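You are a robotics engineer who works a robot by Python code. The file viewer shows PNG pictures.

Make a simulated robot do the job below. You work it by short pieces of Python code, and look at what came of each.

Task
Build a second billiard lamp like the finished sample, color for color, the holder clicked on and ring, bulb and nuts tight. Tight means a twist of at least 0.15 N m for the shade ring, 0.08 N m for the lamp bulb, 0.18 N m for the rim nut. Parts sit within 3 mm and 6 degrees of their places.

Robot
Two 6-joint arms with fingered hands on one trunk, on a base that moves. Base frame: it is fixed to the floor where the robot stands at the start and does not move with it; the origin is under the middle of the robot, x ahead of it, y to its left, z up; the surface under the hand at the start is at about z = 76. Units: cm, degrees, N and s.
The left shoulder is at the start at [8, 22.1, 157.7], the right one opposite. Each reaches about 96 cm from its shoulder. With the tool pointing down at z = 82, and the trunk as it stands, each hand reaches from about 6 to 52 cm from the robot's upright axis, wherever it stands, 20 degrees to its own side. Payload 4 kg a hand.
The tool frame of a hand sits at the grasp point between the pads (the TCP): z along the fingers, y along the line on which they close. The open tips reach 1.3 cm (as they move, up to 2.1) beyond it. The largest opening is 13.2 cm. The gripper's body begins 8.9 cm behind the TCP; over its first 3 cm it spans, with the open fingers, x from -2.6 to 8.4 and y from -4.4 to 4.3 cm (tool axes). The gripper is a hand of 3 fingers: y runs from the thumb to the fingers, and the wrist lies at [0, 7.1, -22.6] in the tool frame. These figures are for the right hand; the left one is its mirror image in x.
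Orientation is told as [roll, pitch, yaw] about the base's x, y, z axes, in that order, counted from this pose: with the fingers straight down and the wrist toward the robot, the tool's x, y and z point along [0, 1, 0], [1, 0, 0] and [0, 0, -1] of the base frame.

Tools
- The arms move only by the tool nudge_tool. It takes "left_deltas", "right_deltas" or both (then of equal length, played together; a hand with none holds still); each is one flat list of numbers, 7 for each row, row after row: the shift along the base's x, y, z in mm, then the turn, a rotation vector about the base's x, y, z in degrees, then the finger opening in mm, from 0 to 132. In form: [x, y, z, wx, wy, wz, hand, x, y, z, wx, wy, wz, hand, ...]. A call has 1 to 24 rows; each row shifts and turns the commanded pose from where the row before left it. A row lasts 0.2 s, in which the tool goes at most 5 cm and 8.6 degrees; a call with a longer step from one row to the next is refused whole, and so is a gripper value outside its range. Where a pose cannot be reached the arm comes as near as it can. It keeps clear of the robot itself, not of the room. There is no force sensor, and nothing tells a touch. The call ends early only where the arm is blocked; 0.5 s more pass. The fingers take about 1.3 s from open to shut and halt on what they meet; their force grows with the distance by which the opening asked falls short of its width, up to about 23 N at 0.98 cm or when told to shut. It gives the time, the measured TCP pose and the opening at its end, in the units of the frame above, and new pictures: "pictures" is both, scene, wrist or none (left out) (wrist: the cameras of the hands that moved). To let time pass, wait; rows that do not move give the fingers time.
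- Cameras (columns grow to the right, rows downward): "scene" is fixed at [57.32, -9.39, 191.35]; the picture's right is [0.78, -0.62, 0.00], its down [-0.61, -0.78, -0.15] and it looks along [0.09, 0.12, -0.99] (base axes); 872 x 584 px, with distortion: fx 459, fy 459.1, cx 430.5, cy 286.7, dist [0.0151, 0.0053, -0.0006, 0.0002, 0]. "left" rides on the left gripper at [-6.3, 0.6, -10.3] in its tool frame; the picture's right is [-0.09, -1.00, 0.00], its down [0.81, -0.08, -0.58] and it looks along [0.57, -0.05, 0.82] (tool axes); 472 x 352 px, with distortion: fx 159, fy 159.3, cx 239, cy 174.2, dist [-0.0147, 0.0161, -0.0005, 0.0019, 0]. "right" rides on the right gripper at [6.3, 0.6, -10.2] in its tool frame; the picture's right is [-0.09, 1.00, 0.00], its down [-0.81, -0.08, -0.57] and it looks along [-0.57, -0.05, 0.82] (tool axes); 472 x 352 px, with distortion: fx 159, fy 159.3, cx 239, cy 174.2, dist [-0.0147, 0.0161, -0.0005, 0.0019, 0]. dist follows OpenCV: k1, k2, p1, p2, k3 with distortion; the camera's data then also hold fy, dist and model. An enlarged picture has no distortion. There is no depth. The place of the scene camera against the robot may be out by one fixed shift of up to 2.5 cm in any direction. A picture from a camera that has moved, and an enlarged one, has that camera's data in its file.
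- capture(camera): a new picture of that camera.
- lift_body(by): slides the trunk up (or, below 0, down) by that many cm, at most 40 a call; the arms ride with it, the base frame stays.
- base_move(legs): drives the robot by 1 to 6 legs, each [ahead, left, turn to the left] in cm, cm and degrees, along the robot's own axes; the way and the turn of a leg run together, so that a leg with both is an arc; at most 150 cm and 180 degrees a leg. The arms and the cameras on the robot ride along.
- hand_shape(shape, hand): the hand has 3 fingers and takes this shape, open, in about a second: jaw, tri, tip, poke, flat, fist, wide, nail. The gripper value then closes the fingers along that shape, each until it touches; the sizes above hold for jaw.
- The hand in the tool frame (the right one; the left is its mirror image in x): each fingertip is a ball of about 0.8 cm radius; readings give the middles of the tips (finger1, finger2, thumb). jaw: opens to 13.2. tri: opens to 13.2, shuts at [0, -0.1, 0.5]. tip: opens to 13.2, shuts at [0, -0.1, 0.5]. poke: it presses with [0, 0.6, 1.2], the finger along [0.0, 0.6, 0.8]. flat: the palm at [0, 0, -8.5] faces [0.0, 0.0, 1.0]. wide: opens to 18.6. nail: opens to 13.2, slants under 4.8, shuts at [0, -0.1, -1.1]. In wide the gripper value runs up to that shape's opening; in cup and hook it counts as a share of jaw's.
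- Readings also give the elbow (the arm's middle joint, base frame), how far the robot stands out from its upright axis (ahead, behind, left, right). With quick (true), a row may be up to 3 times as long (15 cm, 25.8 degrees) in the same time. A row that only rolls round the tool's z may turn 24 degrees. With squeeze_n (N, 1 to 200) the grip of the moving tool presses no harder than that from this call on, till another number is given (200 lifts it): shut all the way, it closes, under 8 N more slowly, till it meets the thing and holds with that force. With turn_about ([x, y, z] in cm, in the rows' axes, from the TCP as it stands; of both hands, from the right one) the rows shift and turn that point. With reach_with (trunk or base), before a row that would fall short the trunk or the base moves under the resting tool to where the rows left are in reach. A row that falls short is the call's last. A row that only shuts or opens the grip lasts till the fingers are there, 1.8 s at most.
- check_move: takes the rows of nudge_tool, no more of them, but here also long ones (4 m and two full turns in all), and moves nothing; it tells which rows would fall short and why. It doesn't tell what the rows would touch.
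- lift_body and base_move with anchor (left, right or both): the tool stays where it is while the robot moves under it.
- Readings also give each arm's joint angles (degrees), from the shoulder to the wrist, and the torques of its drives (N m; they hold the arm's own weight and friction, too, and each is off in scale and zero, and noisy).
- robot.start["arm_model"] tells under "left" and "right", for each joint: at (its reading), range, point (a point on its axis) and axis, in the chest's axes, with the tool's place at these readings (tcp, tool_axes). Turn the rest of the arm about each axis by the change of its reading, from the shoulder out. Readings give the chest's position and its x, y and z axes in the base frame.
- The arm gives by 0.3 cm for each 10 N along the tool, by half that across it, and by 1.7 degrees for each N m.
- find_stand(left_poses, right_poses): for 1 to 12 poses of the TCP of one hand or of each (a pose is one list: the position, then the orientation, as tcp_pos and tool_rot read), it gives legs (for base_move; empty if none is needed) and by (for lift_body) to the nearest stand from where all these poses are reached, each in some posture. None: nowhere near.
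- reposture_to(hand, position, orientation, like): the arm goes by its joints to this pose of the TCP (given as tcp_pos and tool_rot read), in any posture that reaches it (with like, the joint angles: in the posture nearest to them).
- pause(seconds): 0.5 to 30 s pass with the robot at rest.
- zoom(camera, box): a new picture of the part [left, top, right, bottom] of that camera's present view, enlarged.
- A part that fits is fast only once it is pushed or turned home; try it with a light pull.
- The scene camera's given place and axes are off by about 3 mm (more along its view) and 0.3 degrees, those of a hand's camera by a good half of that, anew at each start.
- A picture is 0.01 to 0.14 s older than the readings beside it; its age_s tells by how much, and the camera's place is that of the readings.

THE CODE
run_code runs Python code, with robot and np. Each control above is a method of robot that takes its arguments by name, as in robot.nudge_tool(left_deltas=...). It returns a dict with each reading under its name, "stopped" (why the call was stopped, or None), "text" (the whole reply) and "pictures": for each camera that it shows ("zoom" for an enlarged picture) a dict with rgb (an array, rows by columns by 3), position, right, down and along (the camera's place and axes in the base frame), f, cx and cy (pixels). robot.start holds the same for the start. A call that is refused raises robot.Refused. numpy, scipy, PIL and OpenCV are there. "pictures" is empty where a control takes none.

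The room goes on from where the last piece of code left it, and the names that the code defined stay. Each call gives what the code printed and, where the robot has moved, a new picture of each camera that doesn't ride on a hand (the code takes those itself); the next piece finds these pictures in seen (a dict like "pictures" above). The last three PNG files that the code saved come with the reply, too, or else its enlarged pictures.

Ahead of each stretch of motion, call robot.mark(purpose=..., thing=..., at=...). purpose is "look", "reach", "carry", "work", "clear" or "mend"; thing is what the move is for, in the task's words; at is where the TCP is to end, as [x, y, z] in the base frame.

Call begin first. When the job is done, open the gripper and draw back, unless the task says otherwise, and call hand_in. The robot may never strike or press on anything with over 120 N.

Request:
begin()

```text
The code runs in /workdir/runs/start0.
clock: 0.0
left_tcp_pos: [61.57, 23.16, 97.85]
left_tool_rot: [-0.1, 0.1, 0.0]
left_width: 13.18
left_shape: jaw
left_fingertips: [[-1.21, 7.37, 0.51], [1.23, 7.43, 0.53], [-0.01, -7.43, 0.38]]
left_joint angles: [1.0, 42.2, 0.0, 33.9, -0.7, -116.0, -1.1]
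left_joint torques: [1.59, 20.0, 0.36, 5.32, -0.25, -0.36, 0.09]
left_elbow: [35.64, 22.35, 132.19]
right_tcp_pos: [61.06, -30.1, 97.82]
right_tool_rot: [0.0, 0.1, 0.0]
right_width: 13.18
right_shape: jaw
right_fingertips: [[1.19, 7.48, 0.49], [-1.17, 7.39, 0.5], [-0.02, -7.51, 0.47]]
right_joint angles: [7.8, 41.9, 0.0, 34.7, -5.5, -116.0, -8.4]
right_joint torques: [-1.23, 20.52, -0.26, 6.67, 0.34, -0.63, 0.01]
right_elbow: [35.63, -25.78, 131.93]
trunk travel left (down, up): [-83.0, 1.0]
robot x, y, heading: [0.06, -0.1, -0.1]
stands out: [74.3, 29.0, 29.3, 34.7]
chest position: [0.6, -0.05, 157.72]
chest axes: [[1.0, 0.0, -0.0037], [0.0, 1.0, 0.0002], [0.0037, -0.0002, 1.0]]
at 0 s; pictures: scene
```

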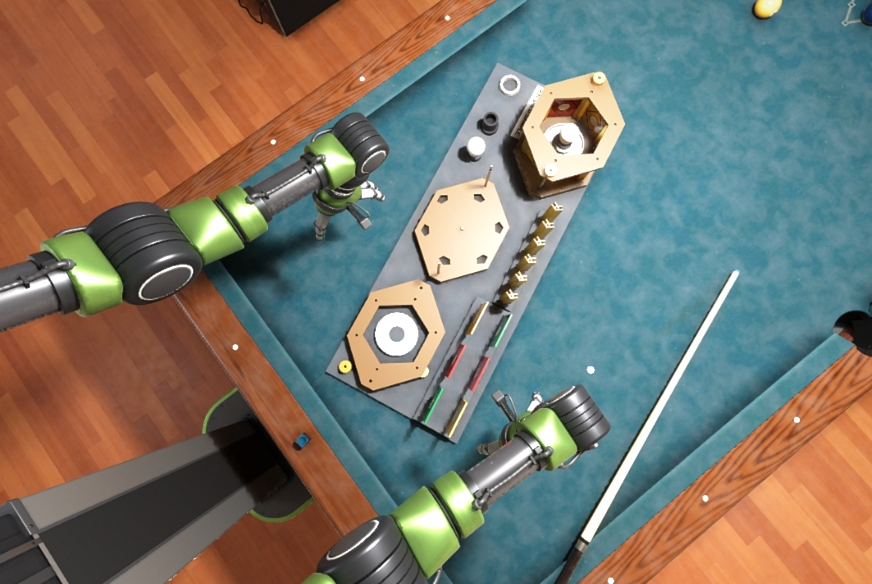

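```python
import cv2
from PIL import Image
print(robot.start.keys())
print(robot.start['arm_model'])
def sv(p,name): Image.fromarray(p['rgb']).save(name)
r=robot.zoom(camera='scene',box=[490,50,650,210]);print(r['text']); p=r['pictures']['zoom']; print({k:v for k,v in p.items() if k!='rgb'},p['rgb'].shape); sv(p,'a.png')
r=robot.zoom(camera='scene',box=[400,150,580,320]); sv(r['pictures']['zoom'],'b.png')
r=robot.zoom(camera='scene',box=[320,270,530,450]); sv(r['pictures']['zoom'],'c.png')
```

```text
dict_keys(['stopped', 'text', 'clock', 'left_tcp_pos', 'left_tool_rot', 'left_width', 'left_shape', 'left_fingertips', 'left_joint angles', 'left_joint torques', 'left_elbow', 'right_tcp_pos', 'right_tool_rot', 'right_width', 'right_shape', 'right_fingertips', 'right_joint angles', 'right_joint torques', 'right_elbow', 'trunk travel left (down, up)', 'robot x, y, heading', 'stands out', 'chest position', 'chest axes', 'pictures', 'arm_model'])
{'left': {'at': [1.04, 42.23, 0.0, 33.94, -0.74, -116.04, -1.12], 'range': [[-107.0, 107.0], [-66.0, 124.0], [0.0, 0.0], [2.0, 147.0], [-164.0, 164.0], [-115.0, 115.0], [-172.0, 172.0]], 'point': [[7.38, 22.12, 10.4], [7.42, 22.12, 0.04], [15.01, 22.25, -8.26], [35.52, 22.62, -25.07], [45.26, 22.79, -31.34], [67.86, 23.2, -36.81], [63.39, 23.2, -42.2]], 'axis': [[-0.0037, 0.0002, 1.0], [0.0181, -0.9998, 0.0003], [0.0, 0.0, 0.0], [0.0181, -0.9998, 0.0003], [-0.9718, -0.0176, 0.2354], [0.0151, -0.9998, -0.0123], [0.6382, 0.0002, 0.7699]], 'slides': [False, False, False, False, False, False, False], 'tcp': [60.93, 23.2, -59.41], 'tool_axes': [[0.0, 1.0, -0.0002], [1.0, 0.0, 0.006], [0.006, -0.0002, -1.0]]}, 'right': {'at': [7.77, 41.86, 0.0, 34.66, -5.53, -116.02, -8.41], 'range': [[-107.0, 107.0], [-66.0, 124.0], [0.0, 0.0], [2.0, 147.0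], [-164.0, 164.0], [-115.0, 115.0], [-172.0, 172.0]], 'point': [[7.38, -22.05, 10.41], [7.42, -22.05, 0.05], [14.89, -23.07, -8.3], [35.1, -25.82, -25.25], [44.8, -27.14, -31.45], [67.22, -30.2, -36.79], [62.76, -30.2, -42.18]], 'axis': [[0.0037, -0.0002, -1.0], [-0.1352, -0.9908, -0.0003], [0.0, 0.0, 0.0], [-0.1352, -0.9908, -0.0003], [0.9644, -0.1315, -0.2295], [-0.1127, -0.9892, 0.0935], [-0.6381, -0.0001, -0.7699]], 'slides': [False, False, False, False, False, False, False], 'tcp': [60.29, -30.21, -59.39], 'tool_axes': [[0.0001, 1.0, -0.0002], [1.0, -0.0001, 0.006], [0.006, -0.0002, -1.0]]}}
3.67 times; it has an f, cx and cy of its own
{'position': array([ 57.32,  -9.39, 191.35]), 'right': array([ 0.7845, -0.6202,  0.    ]), 'down': array([-0.6133, -0.7758, -0.1481]), 'along': array([ 0.0918,  0.1162, -0.989 ]), 'f': 1683.3, 'cx': -73.3, 'cy': 862.9, 'age_s': 0.082} (583, 872, 3)
at 0 s; pictures: a.png, b.png, c.png
```

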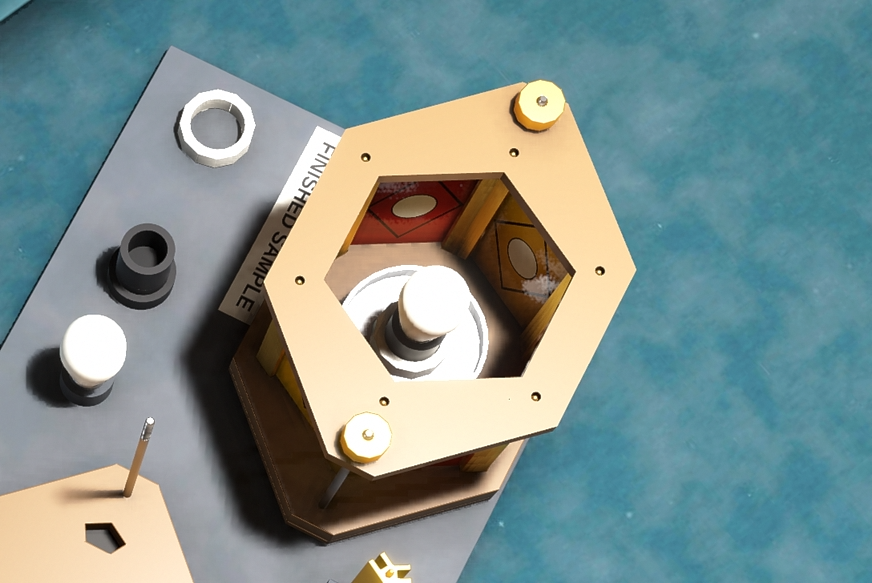

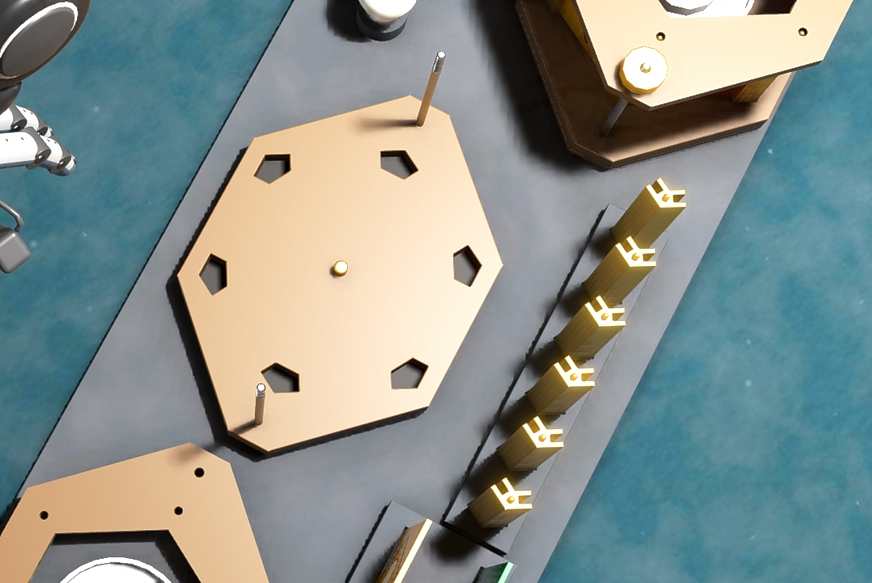

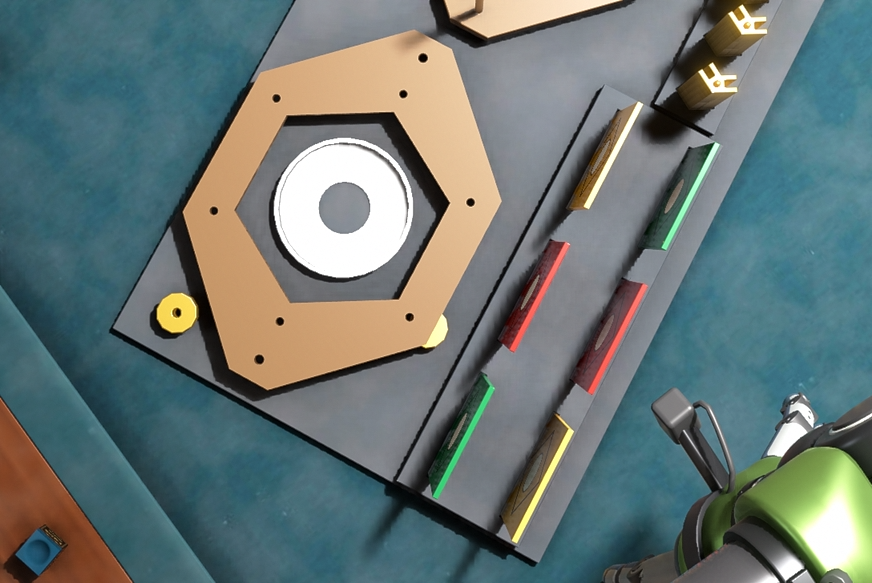

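```python
def zm(cam,box,name=None):
    r=robot.zoom(camera=cam,box=list(box)); p=r['pictures']['zoom']
    if name: sv(p,name)
    return p
Z={}
Z['s1']=zm('scene',[510,65,640,200],'a.png')
Z['s2']=zm('scene',[440,70,545,165],'b.png')
Z['s3']=zm('scene',[480,195,585,315],'c.png')
```

```text
at 0 s; pictures: a.png, b.png, c.png
```

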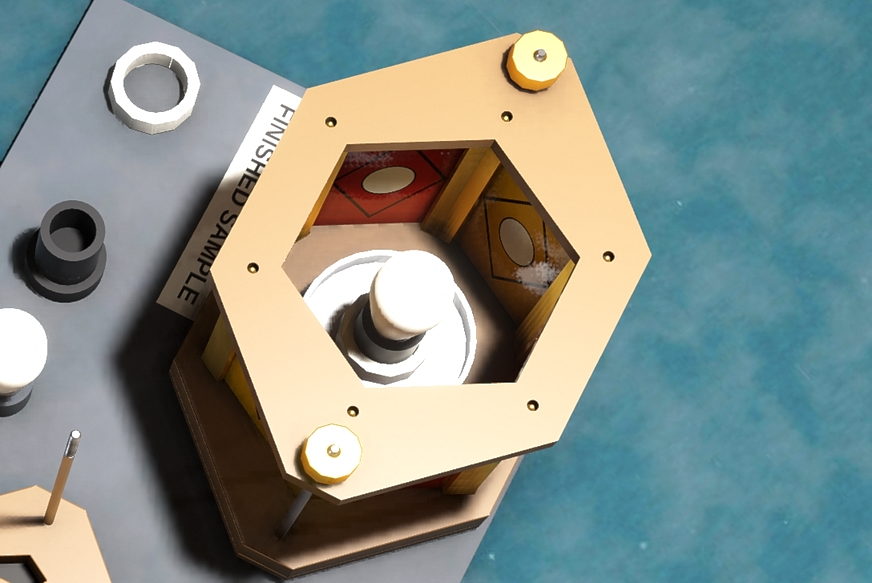

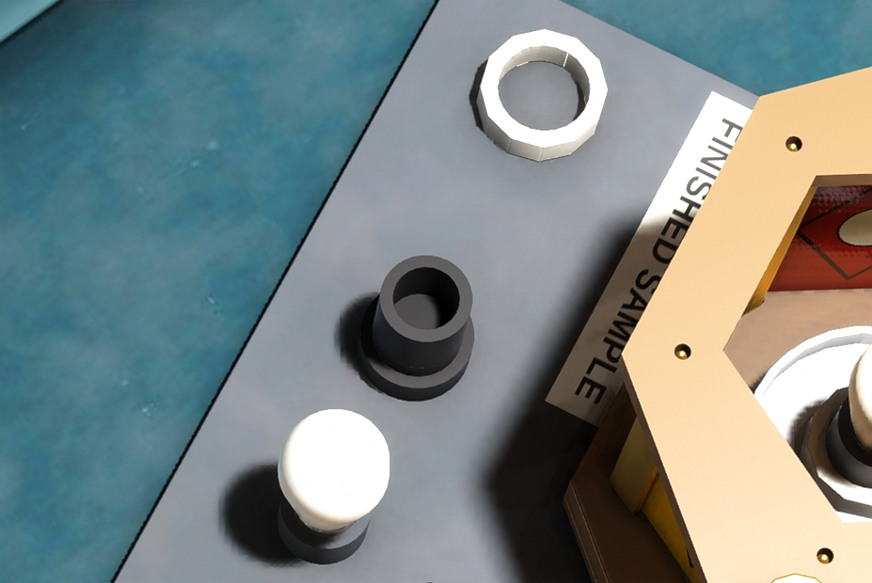

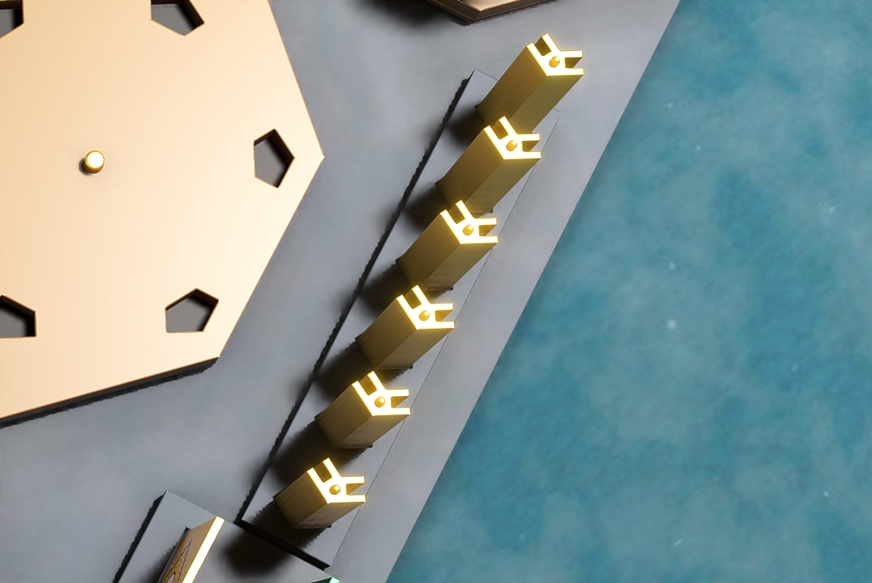

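```python
def cap(cam,name=None):
    r=robot.capture(camera=cam); p=r['pictures'][cam]
    if name: sv(p,name)
    return p
L0=cap('left','a.png'); R0=cap('right','b.png')
for p in (L0,R0): print({k:v for k,v in p.items() if k!='rgb'})
```

```text
{'position': array([ 62.39,  16.75, 108.28]), 'right': array([-0.9957, -0.0928,  0.0015]), 'down': array([-0.0751,  0.8141,  0.5758]), 'along': array([-0.0546,  0.5732, -0.8176]), 'f': 159.0, 'cx': 239.0, 'cy': 174.2, 'fy': 159.3, 'dist': array([-0.0147,  0.0161, -0.0005,  0.0019,  0.    ]), 'model': 'radial', 'age_s': 0.022}
{'position': array([ 61.6 , -23.93, 108.14]), 'right': array([ 0.9956, -0.0937, -0.0023]), 'down': array([-0.0754, -0.8149,  0.5748]), 'along': array([-0.0557, -0.5721, -0.8183]), 'f': 159.0, 'cx': 239.0, 'cy': 174.2, 'fy': 159.3, 'dist': array([-0.0147,  0.0161, -0.0005,  0.0019,  0.    ]), 'model': 'radial', 'age_s': 0.034}
at 0 s; pictures: a.png, b.png
```

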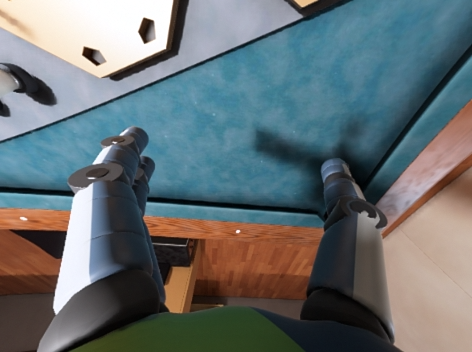

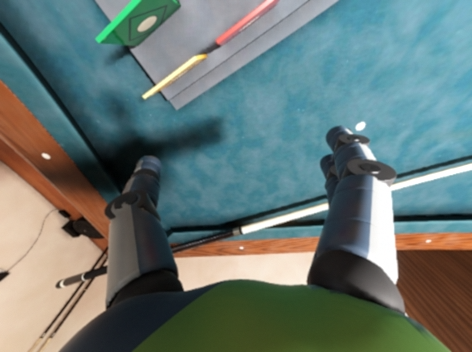

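```python
import os, pickle, time
from scipy.spatial.transform import Rotation as Rot
from scipy.optimize import least_squares
np.set_printoptions(precision=2,suppress=True,linewidth=150)
def ray(p,uv):
    uv=np.atleast_2d(np.array(uv,float))
    if 'dist' in p and p['dist'] is not None:
        K=np.array([[p['f'],0,p['cx']],[0,p.get('fy',p['f']),p['cy']],[0,0,1]])
        n=cv2.undistortPoints(uv.reshape(-1,1,2),K,np.array(p['dist'],float)).reshape(-1,2)
    else:
        n=np.c_[(uv[:,0]-p['cx'])/p['f'],(uv[:,1]-p['cy'])/p.get('fy',p['f'])]
    d=n[:,:1]*p['right']+n[:,1:]*p['down']+p['along']
    return d
def onz(p,uv,z):
    d=ray(p,uv); t=(z-p['position'][2])/d[:,2]
    o=p['position']+d*t[:,None]
    return o[0] if np.ndim(uv)==1 else o
def proj(p,X):
    X1=np.atleast_2d(np.array(X,float))-p['position']
    x=X1@p['right'];y=X1@p['down'];z=X1@p['along']
    x=x/z;y=y/z
    if 'dist' in p and p['dist'] is not None:
        k1,k2,p1,p2,k3=p['dist']; r2=x*x+y*y; c=1+k1*r2+k2*r2**2+k3*r2**3
        x,y=x*c+2*p1*x*y+p2*(r2+2*x*x),y*c+p1*(r2+2*y*y)+2*p2*x*y
    o=np.c_[p['cx']+p['f']*x,p['cy']+p.get('fy',p['f'])*y]
    return o[0] if np.ndim(X)==1 else o
def ortho(p,z,x0,x1,y0,y1,s=10,grid=5):
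    # up = +x, left = +y
    xs=x1-(np.arange(int((x1-x0)*s))+.5)/s; ys=y1-(np.arange(int((y1-y0)*s))+.5)/s
    Y,X=np.meshgrid(ys,xs)
    uv=proj(p,np.c_[X.ravel(),Y.ravel(),np.full(X.size,z)]).astype(np.float32)
    im=cv2.remap(p['rgb'],uv[:,0].reshape(X.shape),uv[:,1].reshape(X.shape),cv2.INTER_CUBIC)
    im=np.ascontiguousarray(im)
    if grid:
        for x in np.arange(np.ceil(x0/grid)*grid,x1,grid):
            r=int((x1-x)*s); cv2.line(im,(0,r),(10,r),(255,255,0),1); cv2.putText(im,'%g'%x,(12,r+4),0,.4,(255,255,0),1)
            for y in np.arange(np.ceil(y0/grid)*grid,y1,grid):
                cv2.circle(im,(int((y1-y)*s),r),1,(255,0,255),-1)
        for y in np.arange(np.ceil(y0/grid)*grid,y1,grid):
            c=int((y1-y)*s); cv2.putText(im,'%g'%y,(c-8,12),0,.4,(255,255,0),1)
    return im
W=zm('scene',[300,40,660,460])
Image.fromarray(ortho(W,77,30,135,-35,50,s=9)).save('a.png')
S0=cap('scene')
print({k:v for k,v in S0.items() if k!='rgb'})
Z['p1']=zm('scene',[400,290,530,370],'b.png')
Z['p2']=zm('scene',[400,360,530,447],'c.png')
```

```text
{'position': array([ 57.32,  -9.39, 191.35]), 'right': array([ 0.78, -0.62,  0.  ]), 'down': array([-0.61, -0.78, -0.15]), 'along': array([ 0.09,  0.12, -0.99]), 'f': 459.0, 'cx': 430.5, 'cy': 286.7, 'fy': 459.1, 'dist': array([ 0.02,  0.01, -0.  ,  0.  ,  0.  ]), 'model': 'radial', 'age_s': 0.082}
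at 0 s; pictures: a.png, b.png, c.png
```

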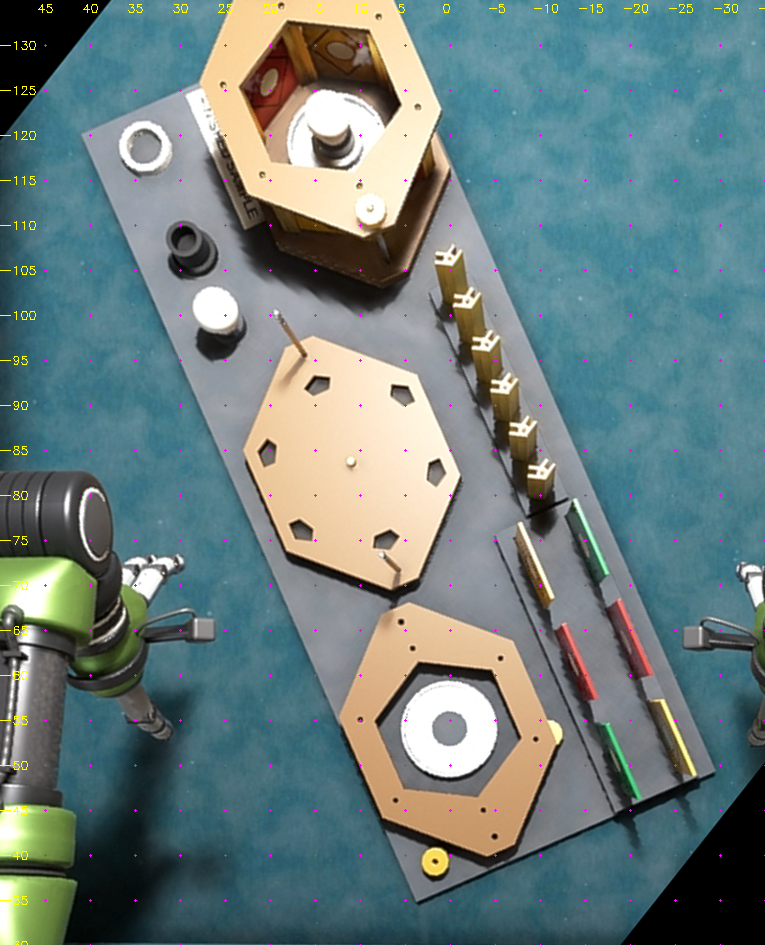

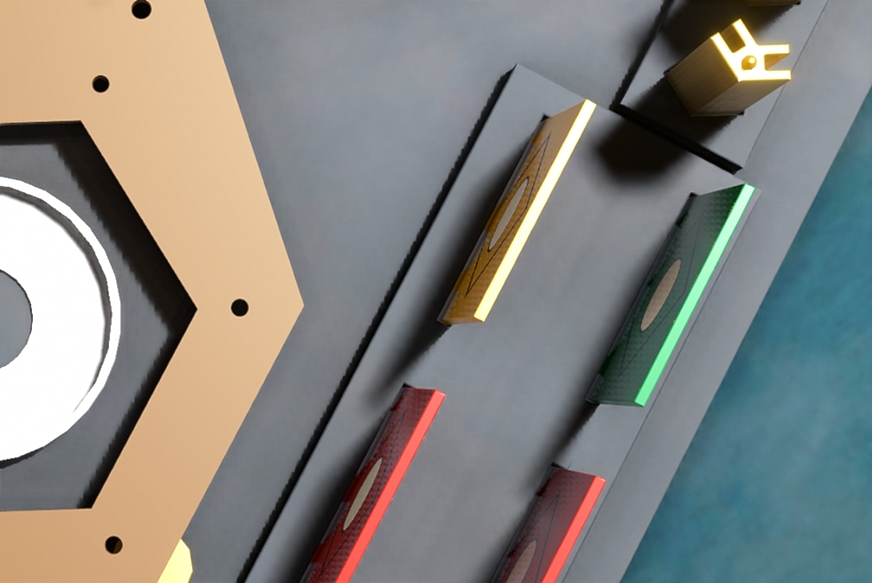

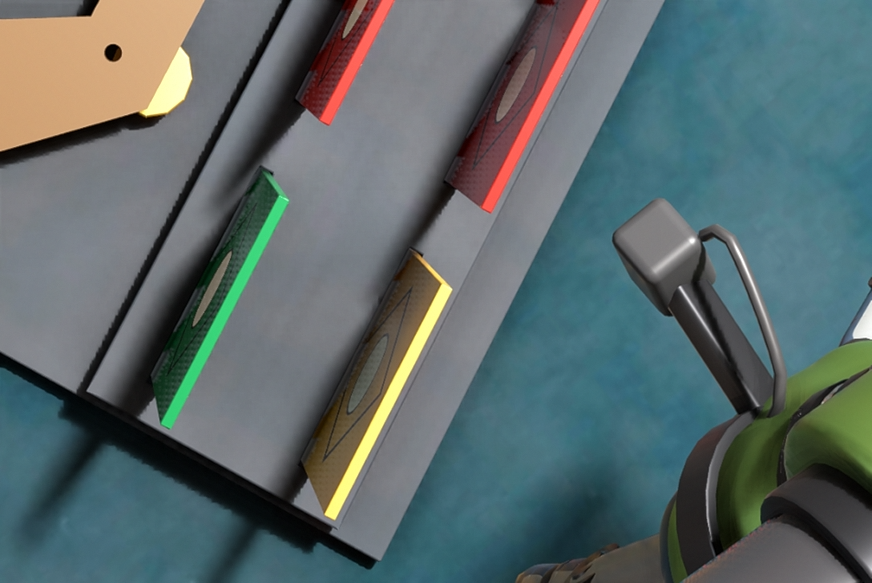

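```python
Image.fromarray(ortho(S0,80,-40,200,-130,130,s=3.5,grid=10)).save('a.png')
Image.fromarray(ortho(S0,0,-100,260,-180,200,s=2.4,grid=20)).save('b.png')
Z['base']=zm('scene',[120,330,400,584],'c.png')
```

```text
at 0 s; pictures: a.png, b.png, c.png
```

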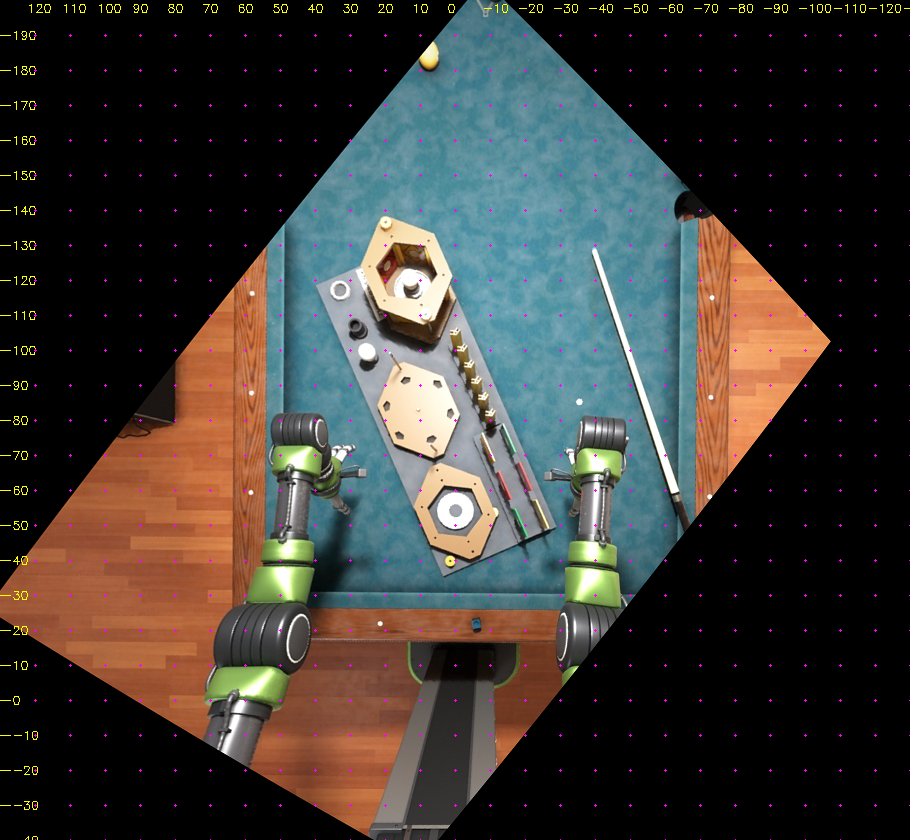

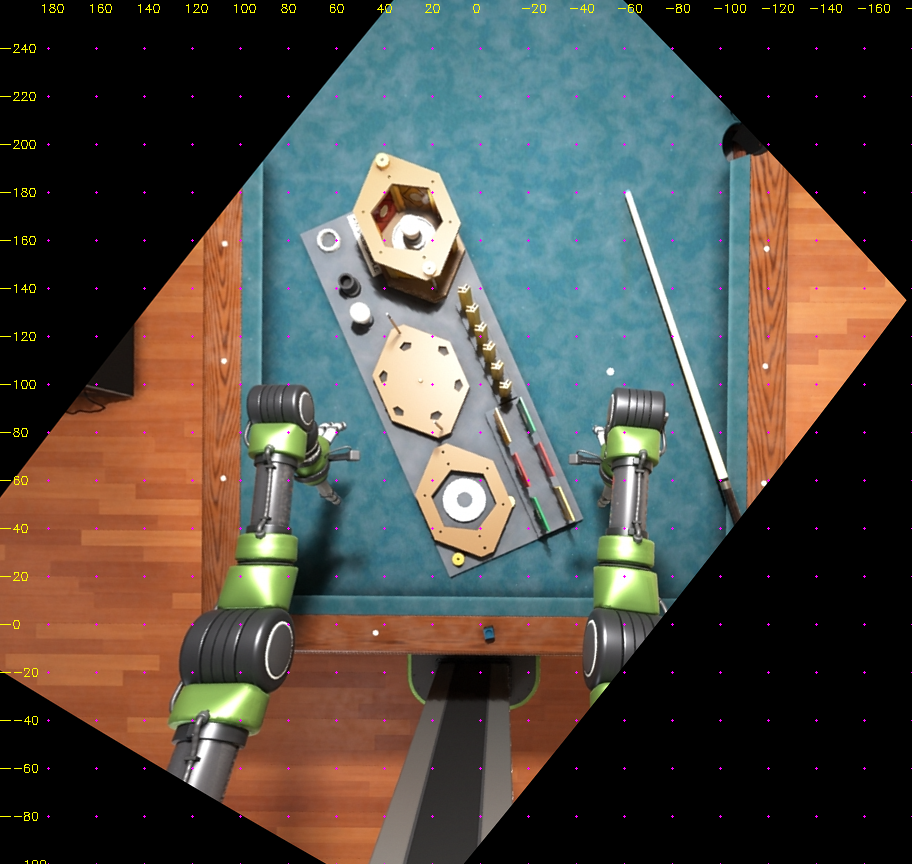

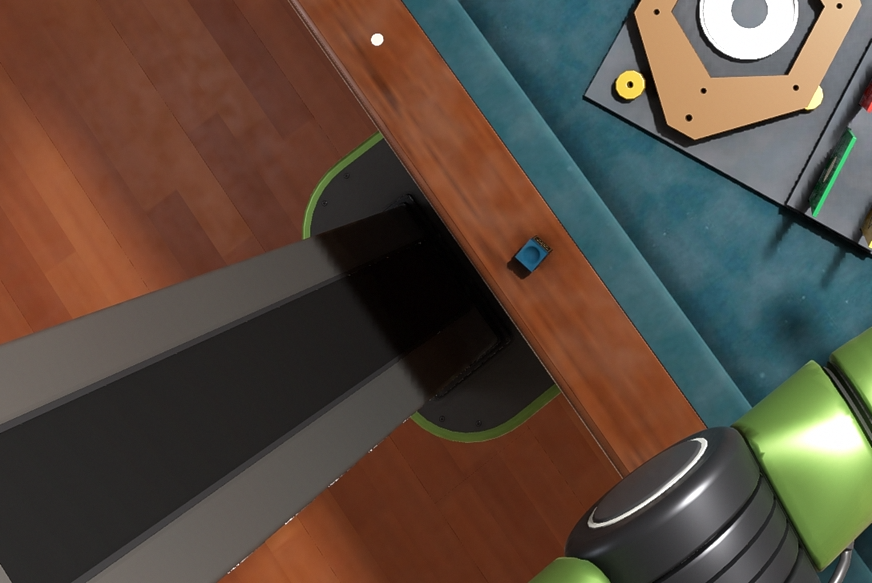

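```python
Z['L1']=zm('left',[0,0,200,135],'a.png')
Z['L2']=zm('left',[0,180,260,352],'b.png')
Z['R1']=zm('right',[80,0,300,130],'c.png')
for k in ('L1','R1'): print({a:v for a,v in Z[k].items() if a!='rgb'},Z[k]['rgb'].shape)
```

```text
{'position': array([ 62.39,  16.75, 108.28]), 'right': array([-1.  , -0.09,  0.  ]), 'down': array([-0.08,  0.81,  0.58]), 'along': array([-0.05,  0.57, -0.82]), 'f': 391.5, 'cx': 568.1, 'cy': 433.9, 'age_s': 0.022} (351, 472, 3)
{'position': array([ 61.6 , -23.93, 108.14]), 'right': array([ 1.  , -0.09, -0.  ]), 'down': array([-0.08, -0.81,  0.57]), 'along': array([-0.06, -0.57, -0.82]), 'f': 340.6, 'cx': 341.3, 'cy': 379.8, 'age_s': 0.034} (351, 472, 3)
at 0 s; pictures: a.png, b.png, c.png
```

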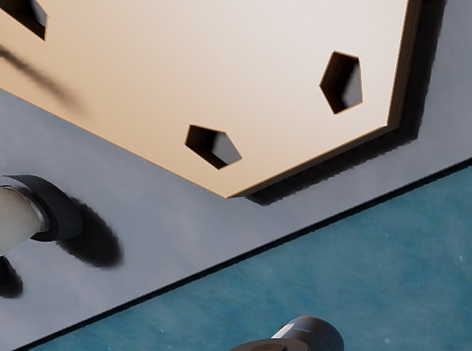

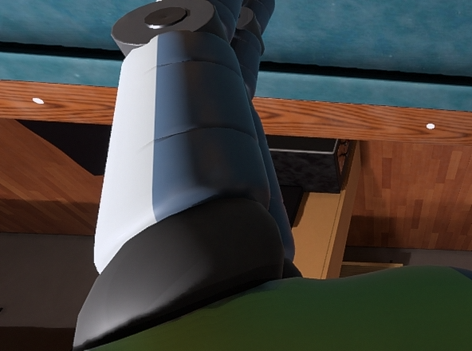

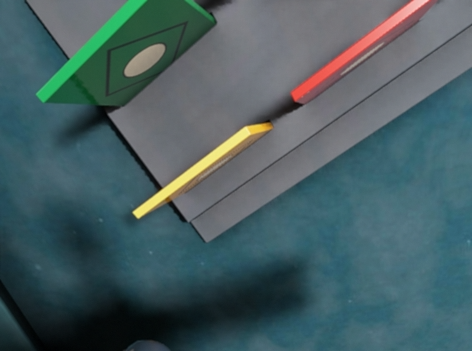

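```python
def mosaic(cam,box,k=6):
    W_,H_=(872,584) if cam=='scene' else (472,352)
    f0,cx0,cy0=(459,430.5,286.7) if cam=='scene' else (159,239,174.2)
    tw,th=W_/k,H_/k
    l,t,r_,b=box
    nx=max(1,int(np.ceil((r_-l-tw)/(tw*.88)))+1); ny=max(1,int(np.ceil((b-t-th)/(th*.88)))+1)
    xs=np.linspace(l,r_-tw,nx) if nx>1 else [(l+r_-tw)/2]; ys=np.linspace(t,b-th,ny) if ny>1 else [(t+b-th)/2]
    F=f0*k; w=int((r_-l)*k); h=int((b-t)*k); CX=(cx0-l)*k; CY=(cy0-t)*k
    acc=np.zeros((h,w,3),np.float32); wt=np.zeros((h,w),np.float32)
    for y in ys:
        for x in xs:
            x=min(max(x,0),W_-tw); y=min(max(y,0),H_-th)
            p=zm(cam,[int(x),int(y),int(x+tw),int(y+th)])
            s=F/p['f']; M=np.array([[s,0,CX-s*p['cx']],[0,s,CY-s*p['cy']]])
            hh,ww=p['rgb'].shape[:2]
            m=np.minimum.outer(np.minimum(np.arange(hh),np.arange(hh)[::-1]),np.minimum(np.arange(ww),np.arange(ww)[::-1])).astype(np.float32)
            m=np.clip(m-1,0,40)
            mw=cv2.warpAffine(m,M,(w,h)); acc+=cv2.warpAffine(p['rgb'],M,(w,h),flags=cv2.INTER_CUBIC)*mw[...,None]; wt+=mw
    q={a:p[a] for a in('position','right','down','along')}; q.update(f=F,cx=CX,cy=CY,rgb=np.clip(acc/np.maximum(wt,1e-6)[...,None],0,255).astype(np.uint8),cam=cam)
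    return q
def crop(p,c,w=150,h=None,s=3,name=None,grid=True,pts=None,segs=None,gamma=1):
    h=h or w
    x0,y0=int(c[0]-w),int(c[1]-h)
    M=np.array([[s,0,-s*x0+(s-1)/2],[0,s,-s*y0+(s-1)/2]],float)
    im=cv2.warpAffine(p['rgb'],M,(int(2*w*s),int(2*h*s)),flags=cv2.INTER_CUBIC)
    if gamma!=1: im=(255*(im/255.)**gamma).astype(np.uint8)
    T=lambda uv:(np.atleast_2d(uv)@M[:,:2].T+M[:,2])
    if grid:
        st=[q for q in (5,10,20,50,100,200) if q*s>=55][0]
        for x in range((x0//st+1)*st,x0+int(2*w),st):
            u=int(T([x,0])[0,0]); cv2.line(im,(u,0),(u,8),(0,255,255),1); cv2.putText(im,str(x),(u-12,20),0,.4,(0,255,255),1)
            for y in range((y0//st+1)*st,y0+int(2*h),st):
                cv2.circle(im,(u,int(T([0,y])[0,1])),1,(255,0,255),-1)
        for y in range((y0//st+1)*st,y0+int(2*h),st):
            v=int(T([0,y])[0,1]); cv2.line(im,(0,v),(8,v),(0,255,255),1); cv2.putText(im,str(y),(10,v+4),0,.4,(0,255,255),1)
    if segs is not None:
        for a,b in segs:
            u=T(proj(p,np.array([a,b])))
            cv2.line(im,tuple((u[0]*16).astype(int)),tuple((u[1]*16).astype(int)),(255,0,0),1,cv2.LINE_AA,4)
    if pts is not None:
        for u in T(proj(p,np.atleast_2d(pts))):
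            cv2.drawMarker(im,(int(round(u[0])),int(round(u[1]))),(0,255,0),cv2.MARKER_CROSS,9,1)
    if name: Image.fromarray(im).save(name)
    return im
t0=time.time()
M0=mosaic('scene',[300,50,650,460]); print(time.time()-t0,M0['rgb'].shape)
ML0=mosaic('left',[0,0,260,140],k=4); MR0=mosaic('right',[60,0,340,130],k=4);print(time.time()-t0)
crop(M0,proj(M0,[84,11,78]),380,400,s=1.3,name='a.png')
crop(ML0,(420,220),420,220,s=1.4,name='b.png')
crop(MR0,(500,240),480,240,s=1.3,name='c.png');
```

```text
21.748445749282837 (2460, 2100, 3)
26.927854537963867
at 0 s; pictures: a.png, b.png, c.png
```

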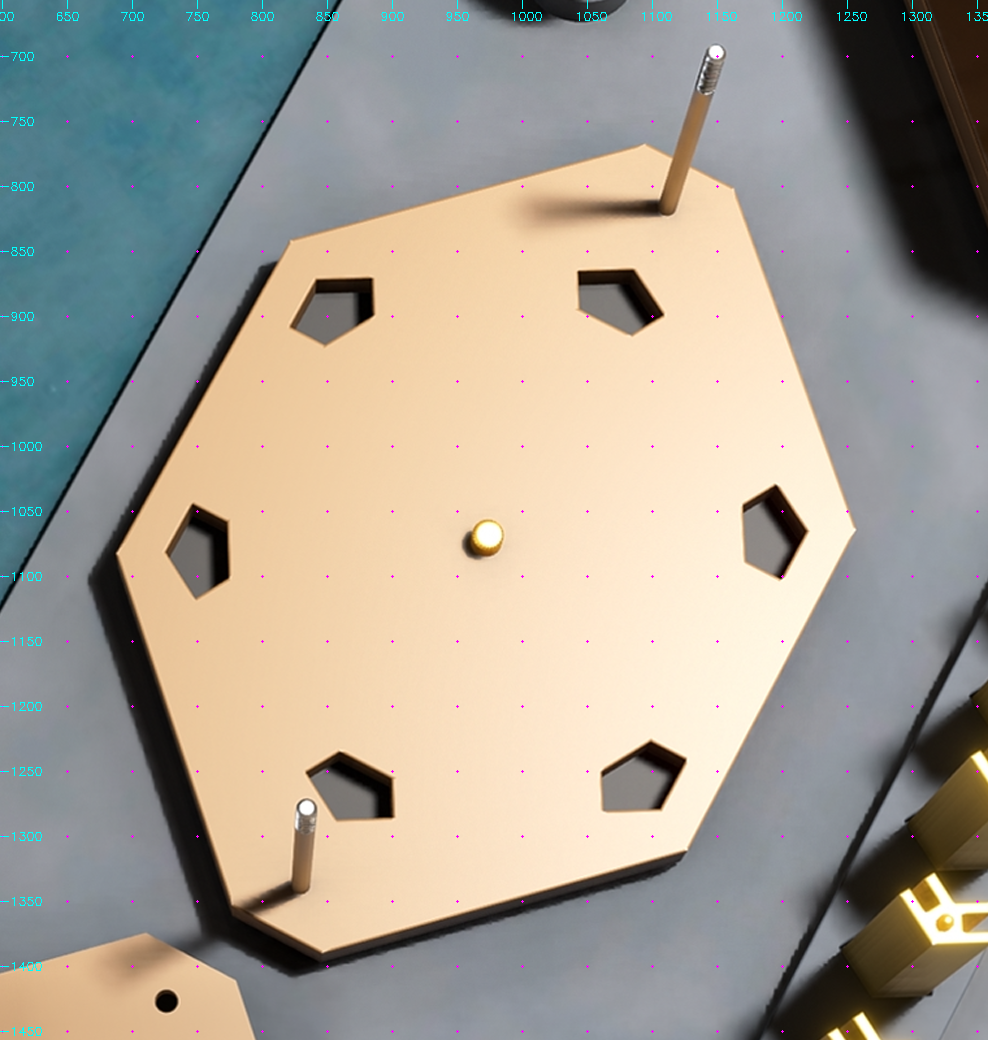

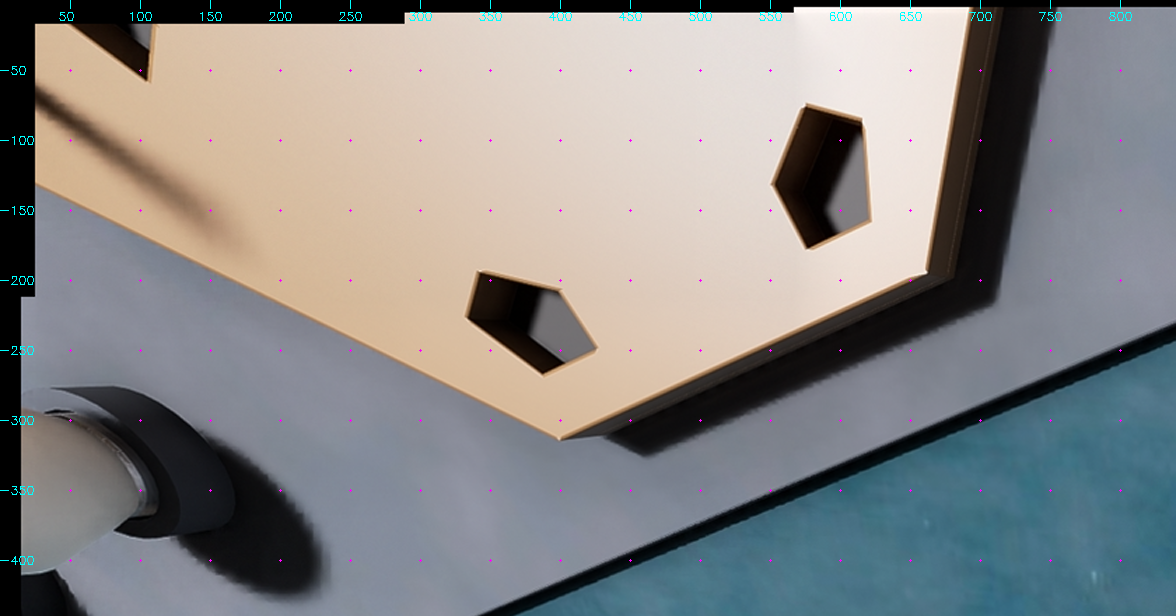

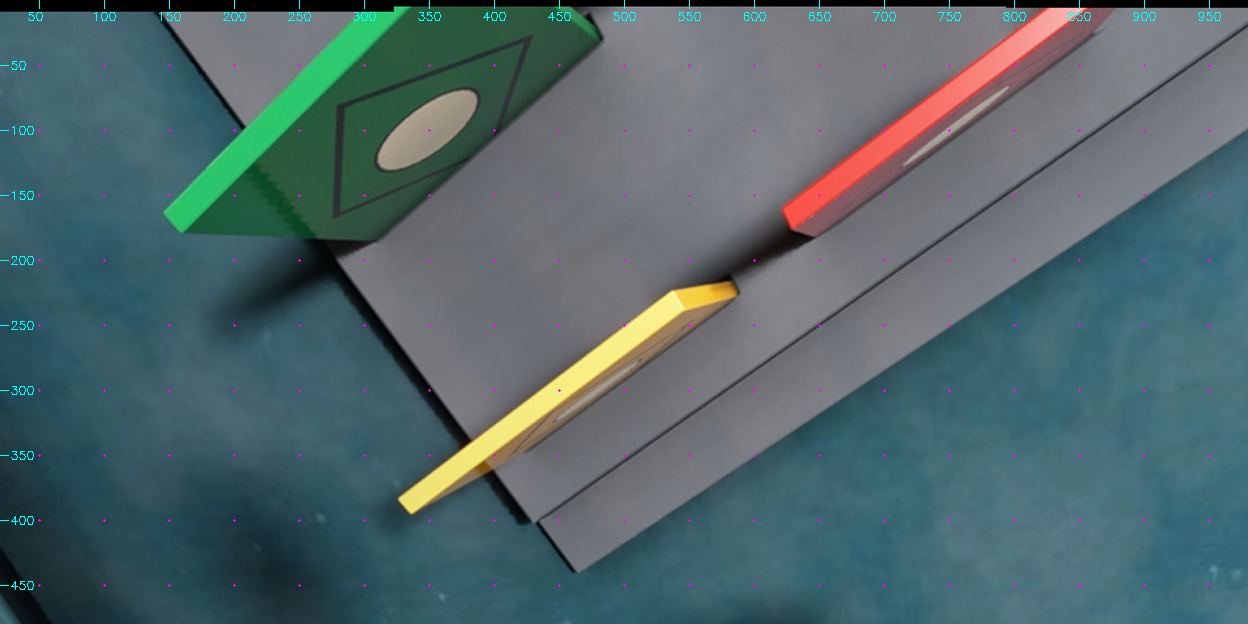

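```python
print(proj(M0,[84,11,78]))
crop(M0,(860,2150),250,230,s=2,name='a.png')
crop(M0,(1350,1400),200,200,s=2.6,name='b.png')
crop(M0,(560,1720),400,380,s=1.3,name='c.png');
```

```text
[ 978.14 1057.6 ]
at 0 s; pictures: a.png, b.png, c.png
```

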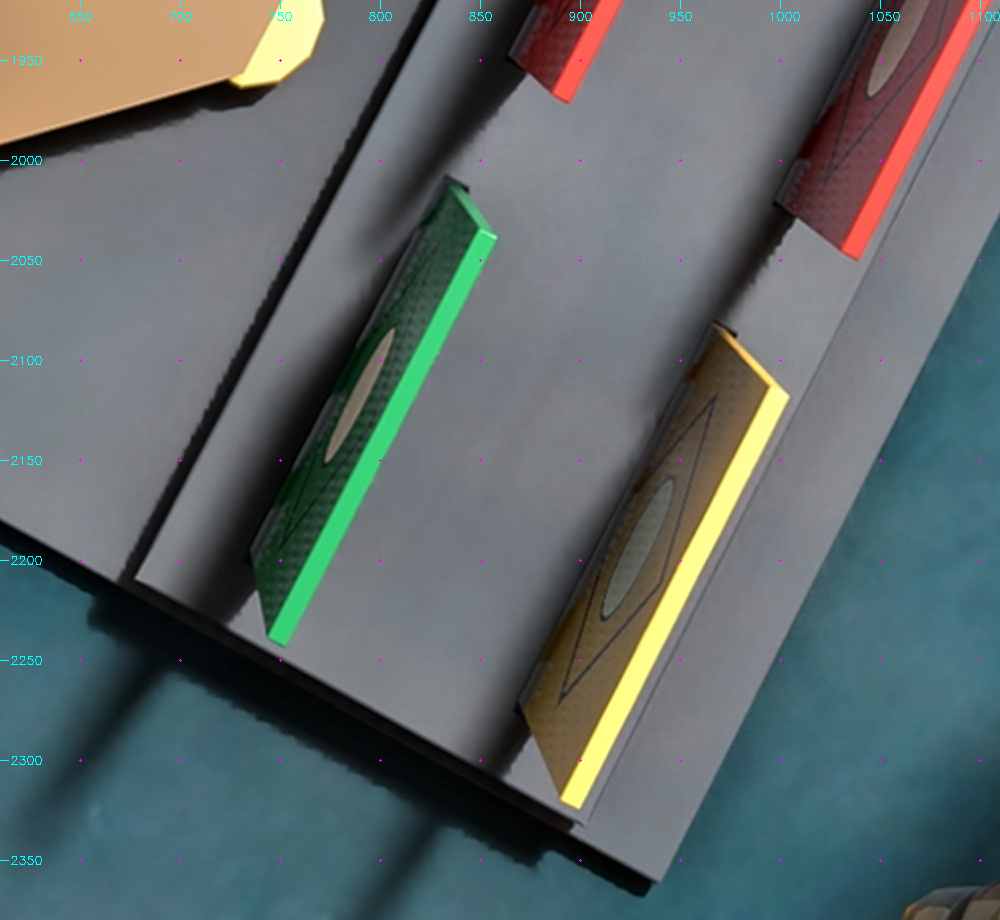

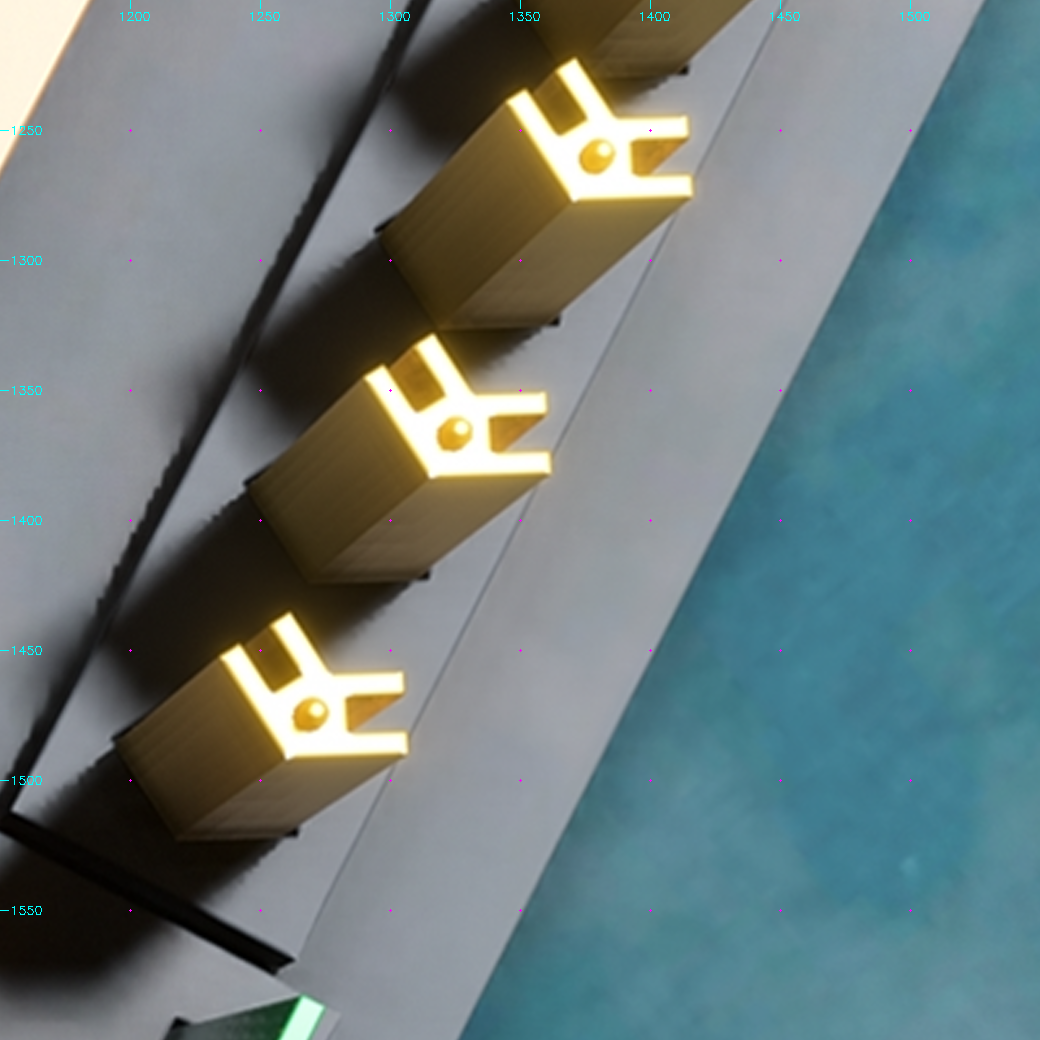

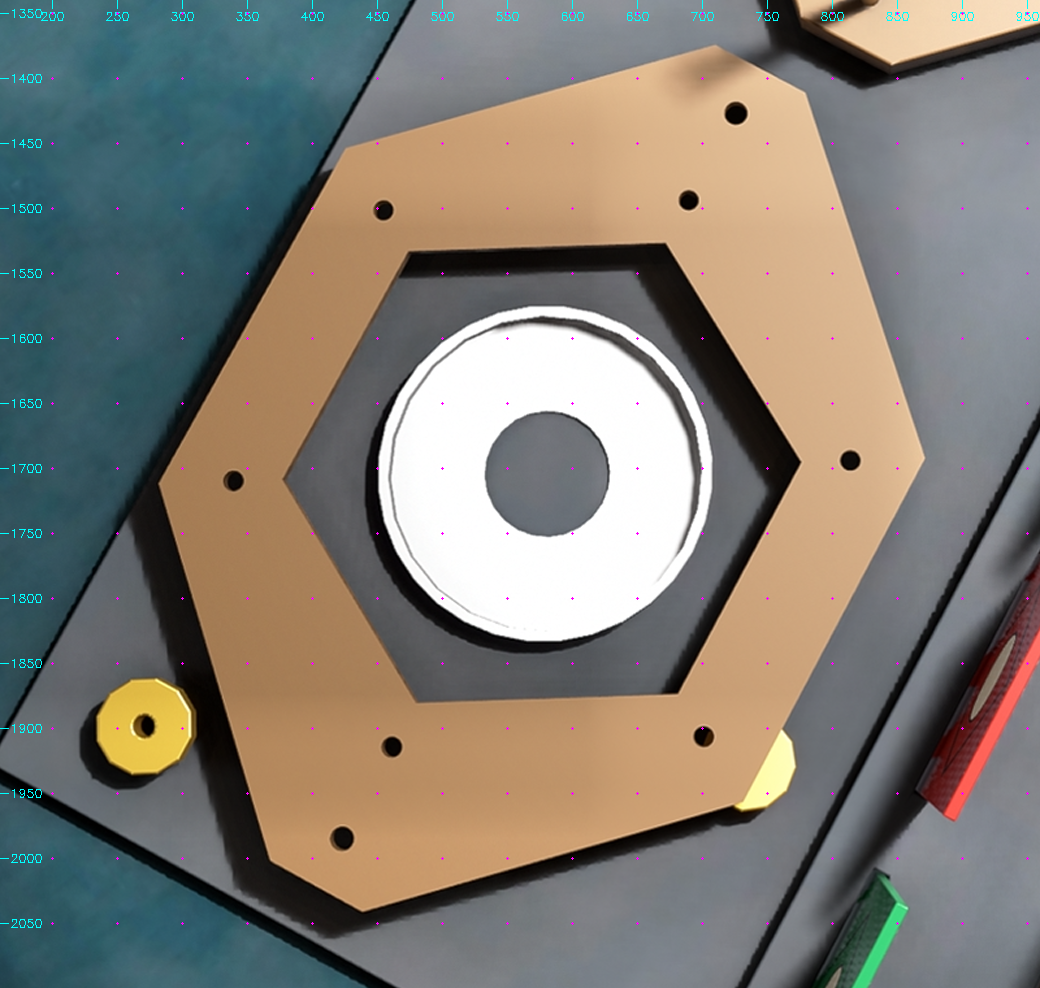

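```python
def adj(p,dp=(0,0,0),dr=(0,0,0)):
    q=dict(p); R=Rot.from_rotvec(np.radians(dr)).as_matrix()
    q['position']=p['position']+np.array(dp)
    for k in('right','down','along'): q[k]=R@p[k]
    return q
def tri(obs):
    A=np.zeros((3,3));b=np.zeros(3)
    for p,uv in obs:
        d=ray(p,uv)[0]; d/=np.linalg.norm(d); P=np.eye(3)-np.outer(d,d); A+=P; b+=P@p['position']
    return np.linalg.solve(A,b)
a_=lambda u,v:(598+(u-.15)/1.3,657+(v-.15)/1.3)
b_=lambda u,v:((u-.2)/1.4,(v-.2)/1.4)
c_=lambda u,v:(20+(u-.15)/1.3,(v-.15)/1.3)
d_=lambda u,v:(610+(u-.5)/2,1920+(v-.5)/2)
corL=[(a_(291,241),b_(560,440)),(a_(116,552),b_(927,272)),
 (a_(192,503),b_(467,317)),(a_(229,521),b_(479,270)),(a_(230,579),b_(559,288)),(a_(196,600),b_(598,349)),(a_(165,553),b_(543,376)),
 (a_(305,772),b_(771,184)),(a_(339,751),b_(806,102)),(a_(393,778),b_(861,119))]
corR=[(d_(267,637),c_(163,212)),(d_(285,647),c_(181,233)),(d_(560,798),c_(398,498)),(d_(579,809),c_(411,514)),(d_(771,385),c_(673,290)),(d_(789,396),c_(684,310)),(d_(841,249),c_(781,209)),(d_(858,260),c_(792,230)),(d_(658,881),c_(577,572))]
for s,l in corL:
    X=tri([(M0,s),(ML0,l)]); print('L',X,proj(M0,X)-s,proj(ML0,X)-l)
for s,l in corR:
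    X=tri([(M0,s),(MR0,l)]); print('R',X,proj(M0,X)-s,proj(MR0,X)-l)
```

```text
L [84.17 21.52 79.28] [ 5.86 16.  ] [-2.28 18.79]
L [72.66 16.56 81.56] [-2.99 15.02] [-13.89  12.75]
L [74.9  16.06 91.28] [-15.51 -41.28] [  6.43 -89.8 ]
L [75.86 15.46 89.3 ] [-13.6  -42.84] [ 10.73 -84.46]
L [75.26 14.99 87.96] [-18.75 -58.83] [  15.55 -110.75]
L [73.81 15.26 89.55] [-27.33 -69.3 ] [  11.39 -143.52]
L [73.35 15.94 92.01] [-25.73 -58.22] [   3.74 -135.74]
L [76.35 11.69 75.01] [ -6.65 -79.74] [ 41.2  -91.87]
L [77.84 10.77 70.16] [  4.14 -42.4 ] [ 28.47 -37.57]
L [80.27 10.03 60.32] [  5.37 -35.39] [ 21.99 -24.82]
R [ 46.86 -20.37  86.32] [1.9  8.11] [ -0.94 -13.86]
R [ 47.01 -20.72  86.3 ] [2.01 8.02] [ -0.97 -13.52]
R [ 49.44 -25.87  86.77] [3.53 6.02] [-2.07 -9.15]
R [ 49.6  -26.23  86.8 ] [3.62 5.84] [-2.16 -8.85]
R [ 56.93 -22.6   86.34] [0.12 9.1 ] [  5.11 -12.61]
R [ 57.08 -22.96  86.38] [0.35 8.98] [  4.78 -12.39]
R [ 59.44 -21.51  85.49] [-3.09  8.84] [  9.55 -10.  ]
R [ 59.58 -21.87  85.37] [-2.88  8.37] [ 8.89 -9.26]
R [ 49.31 -29.73  77.43] [3.46 4.2 ] [-1.44 -4.93]
at 0 s; pictures: none, as the robot has not moved
```

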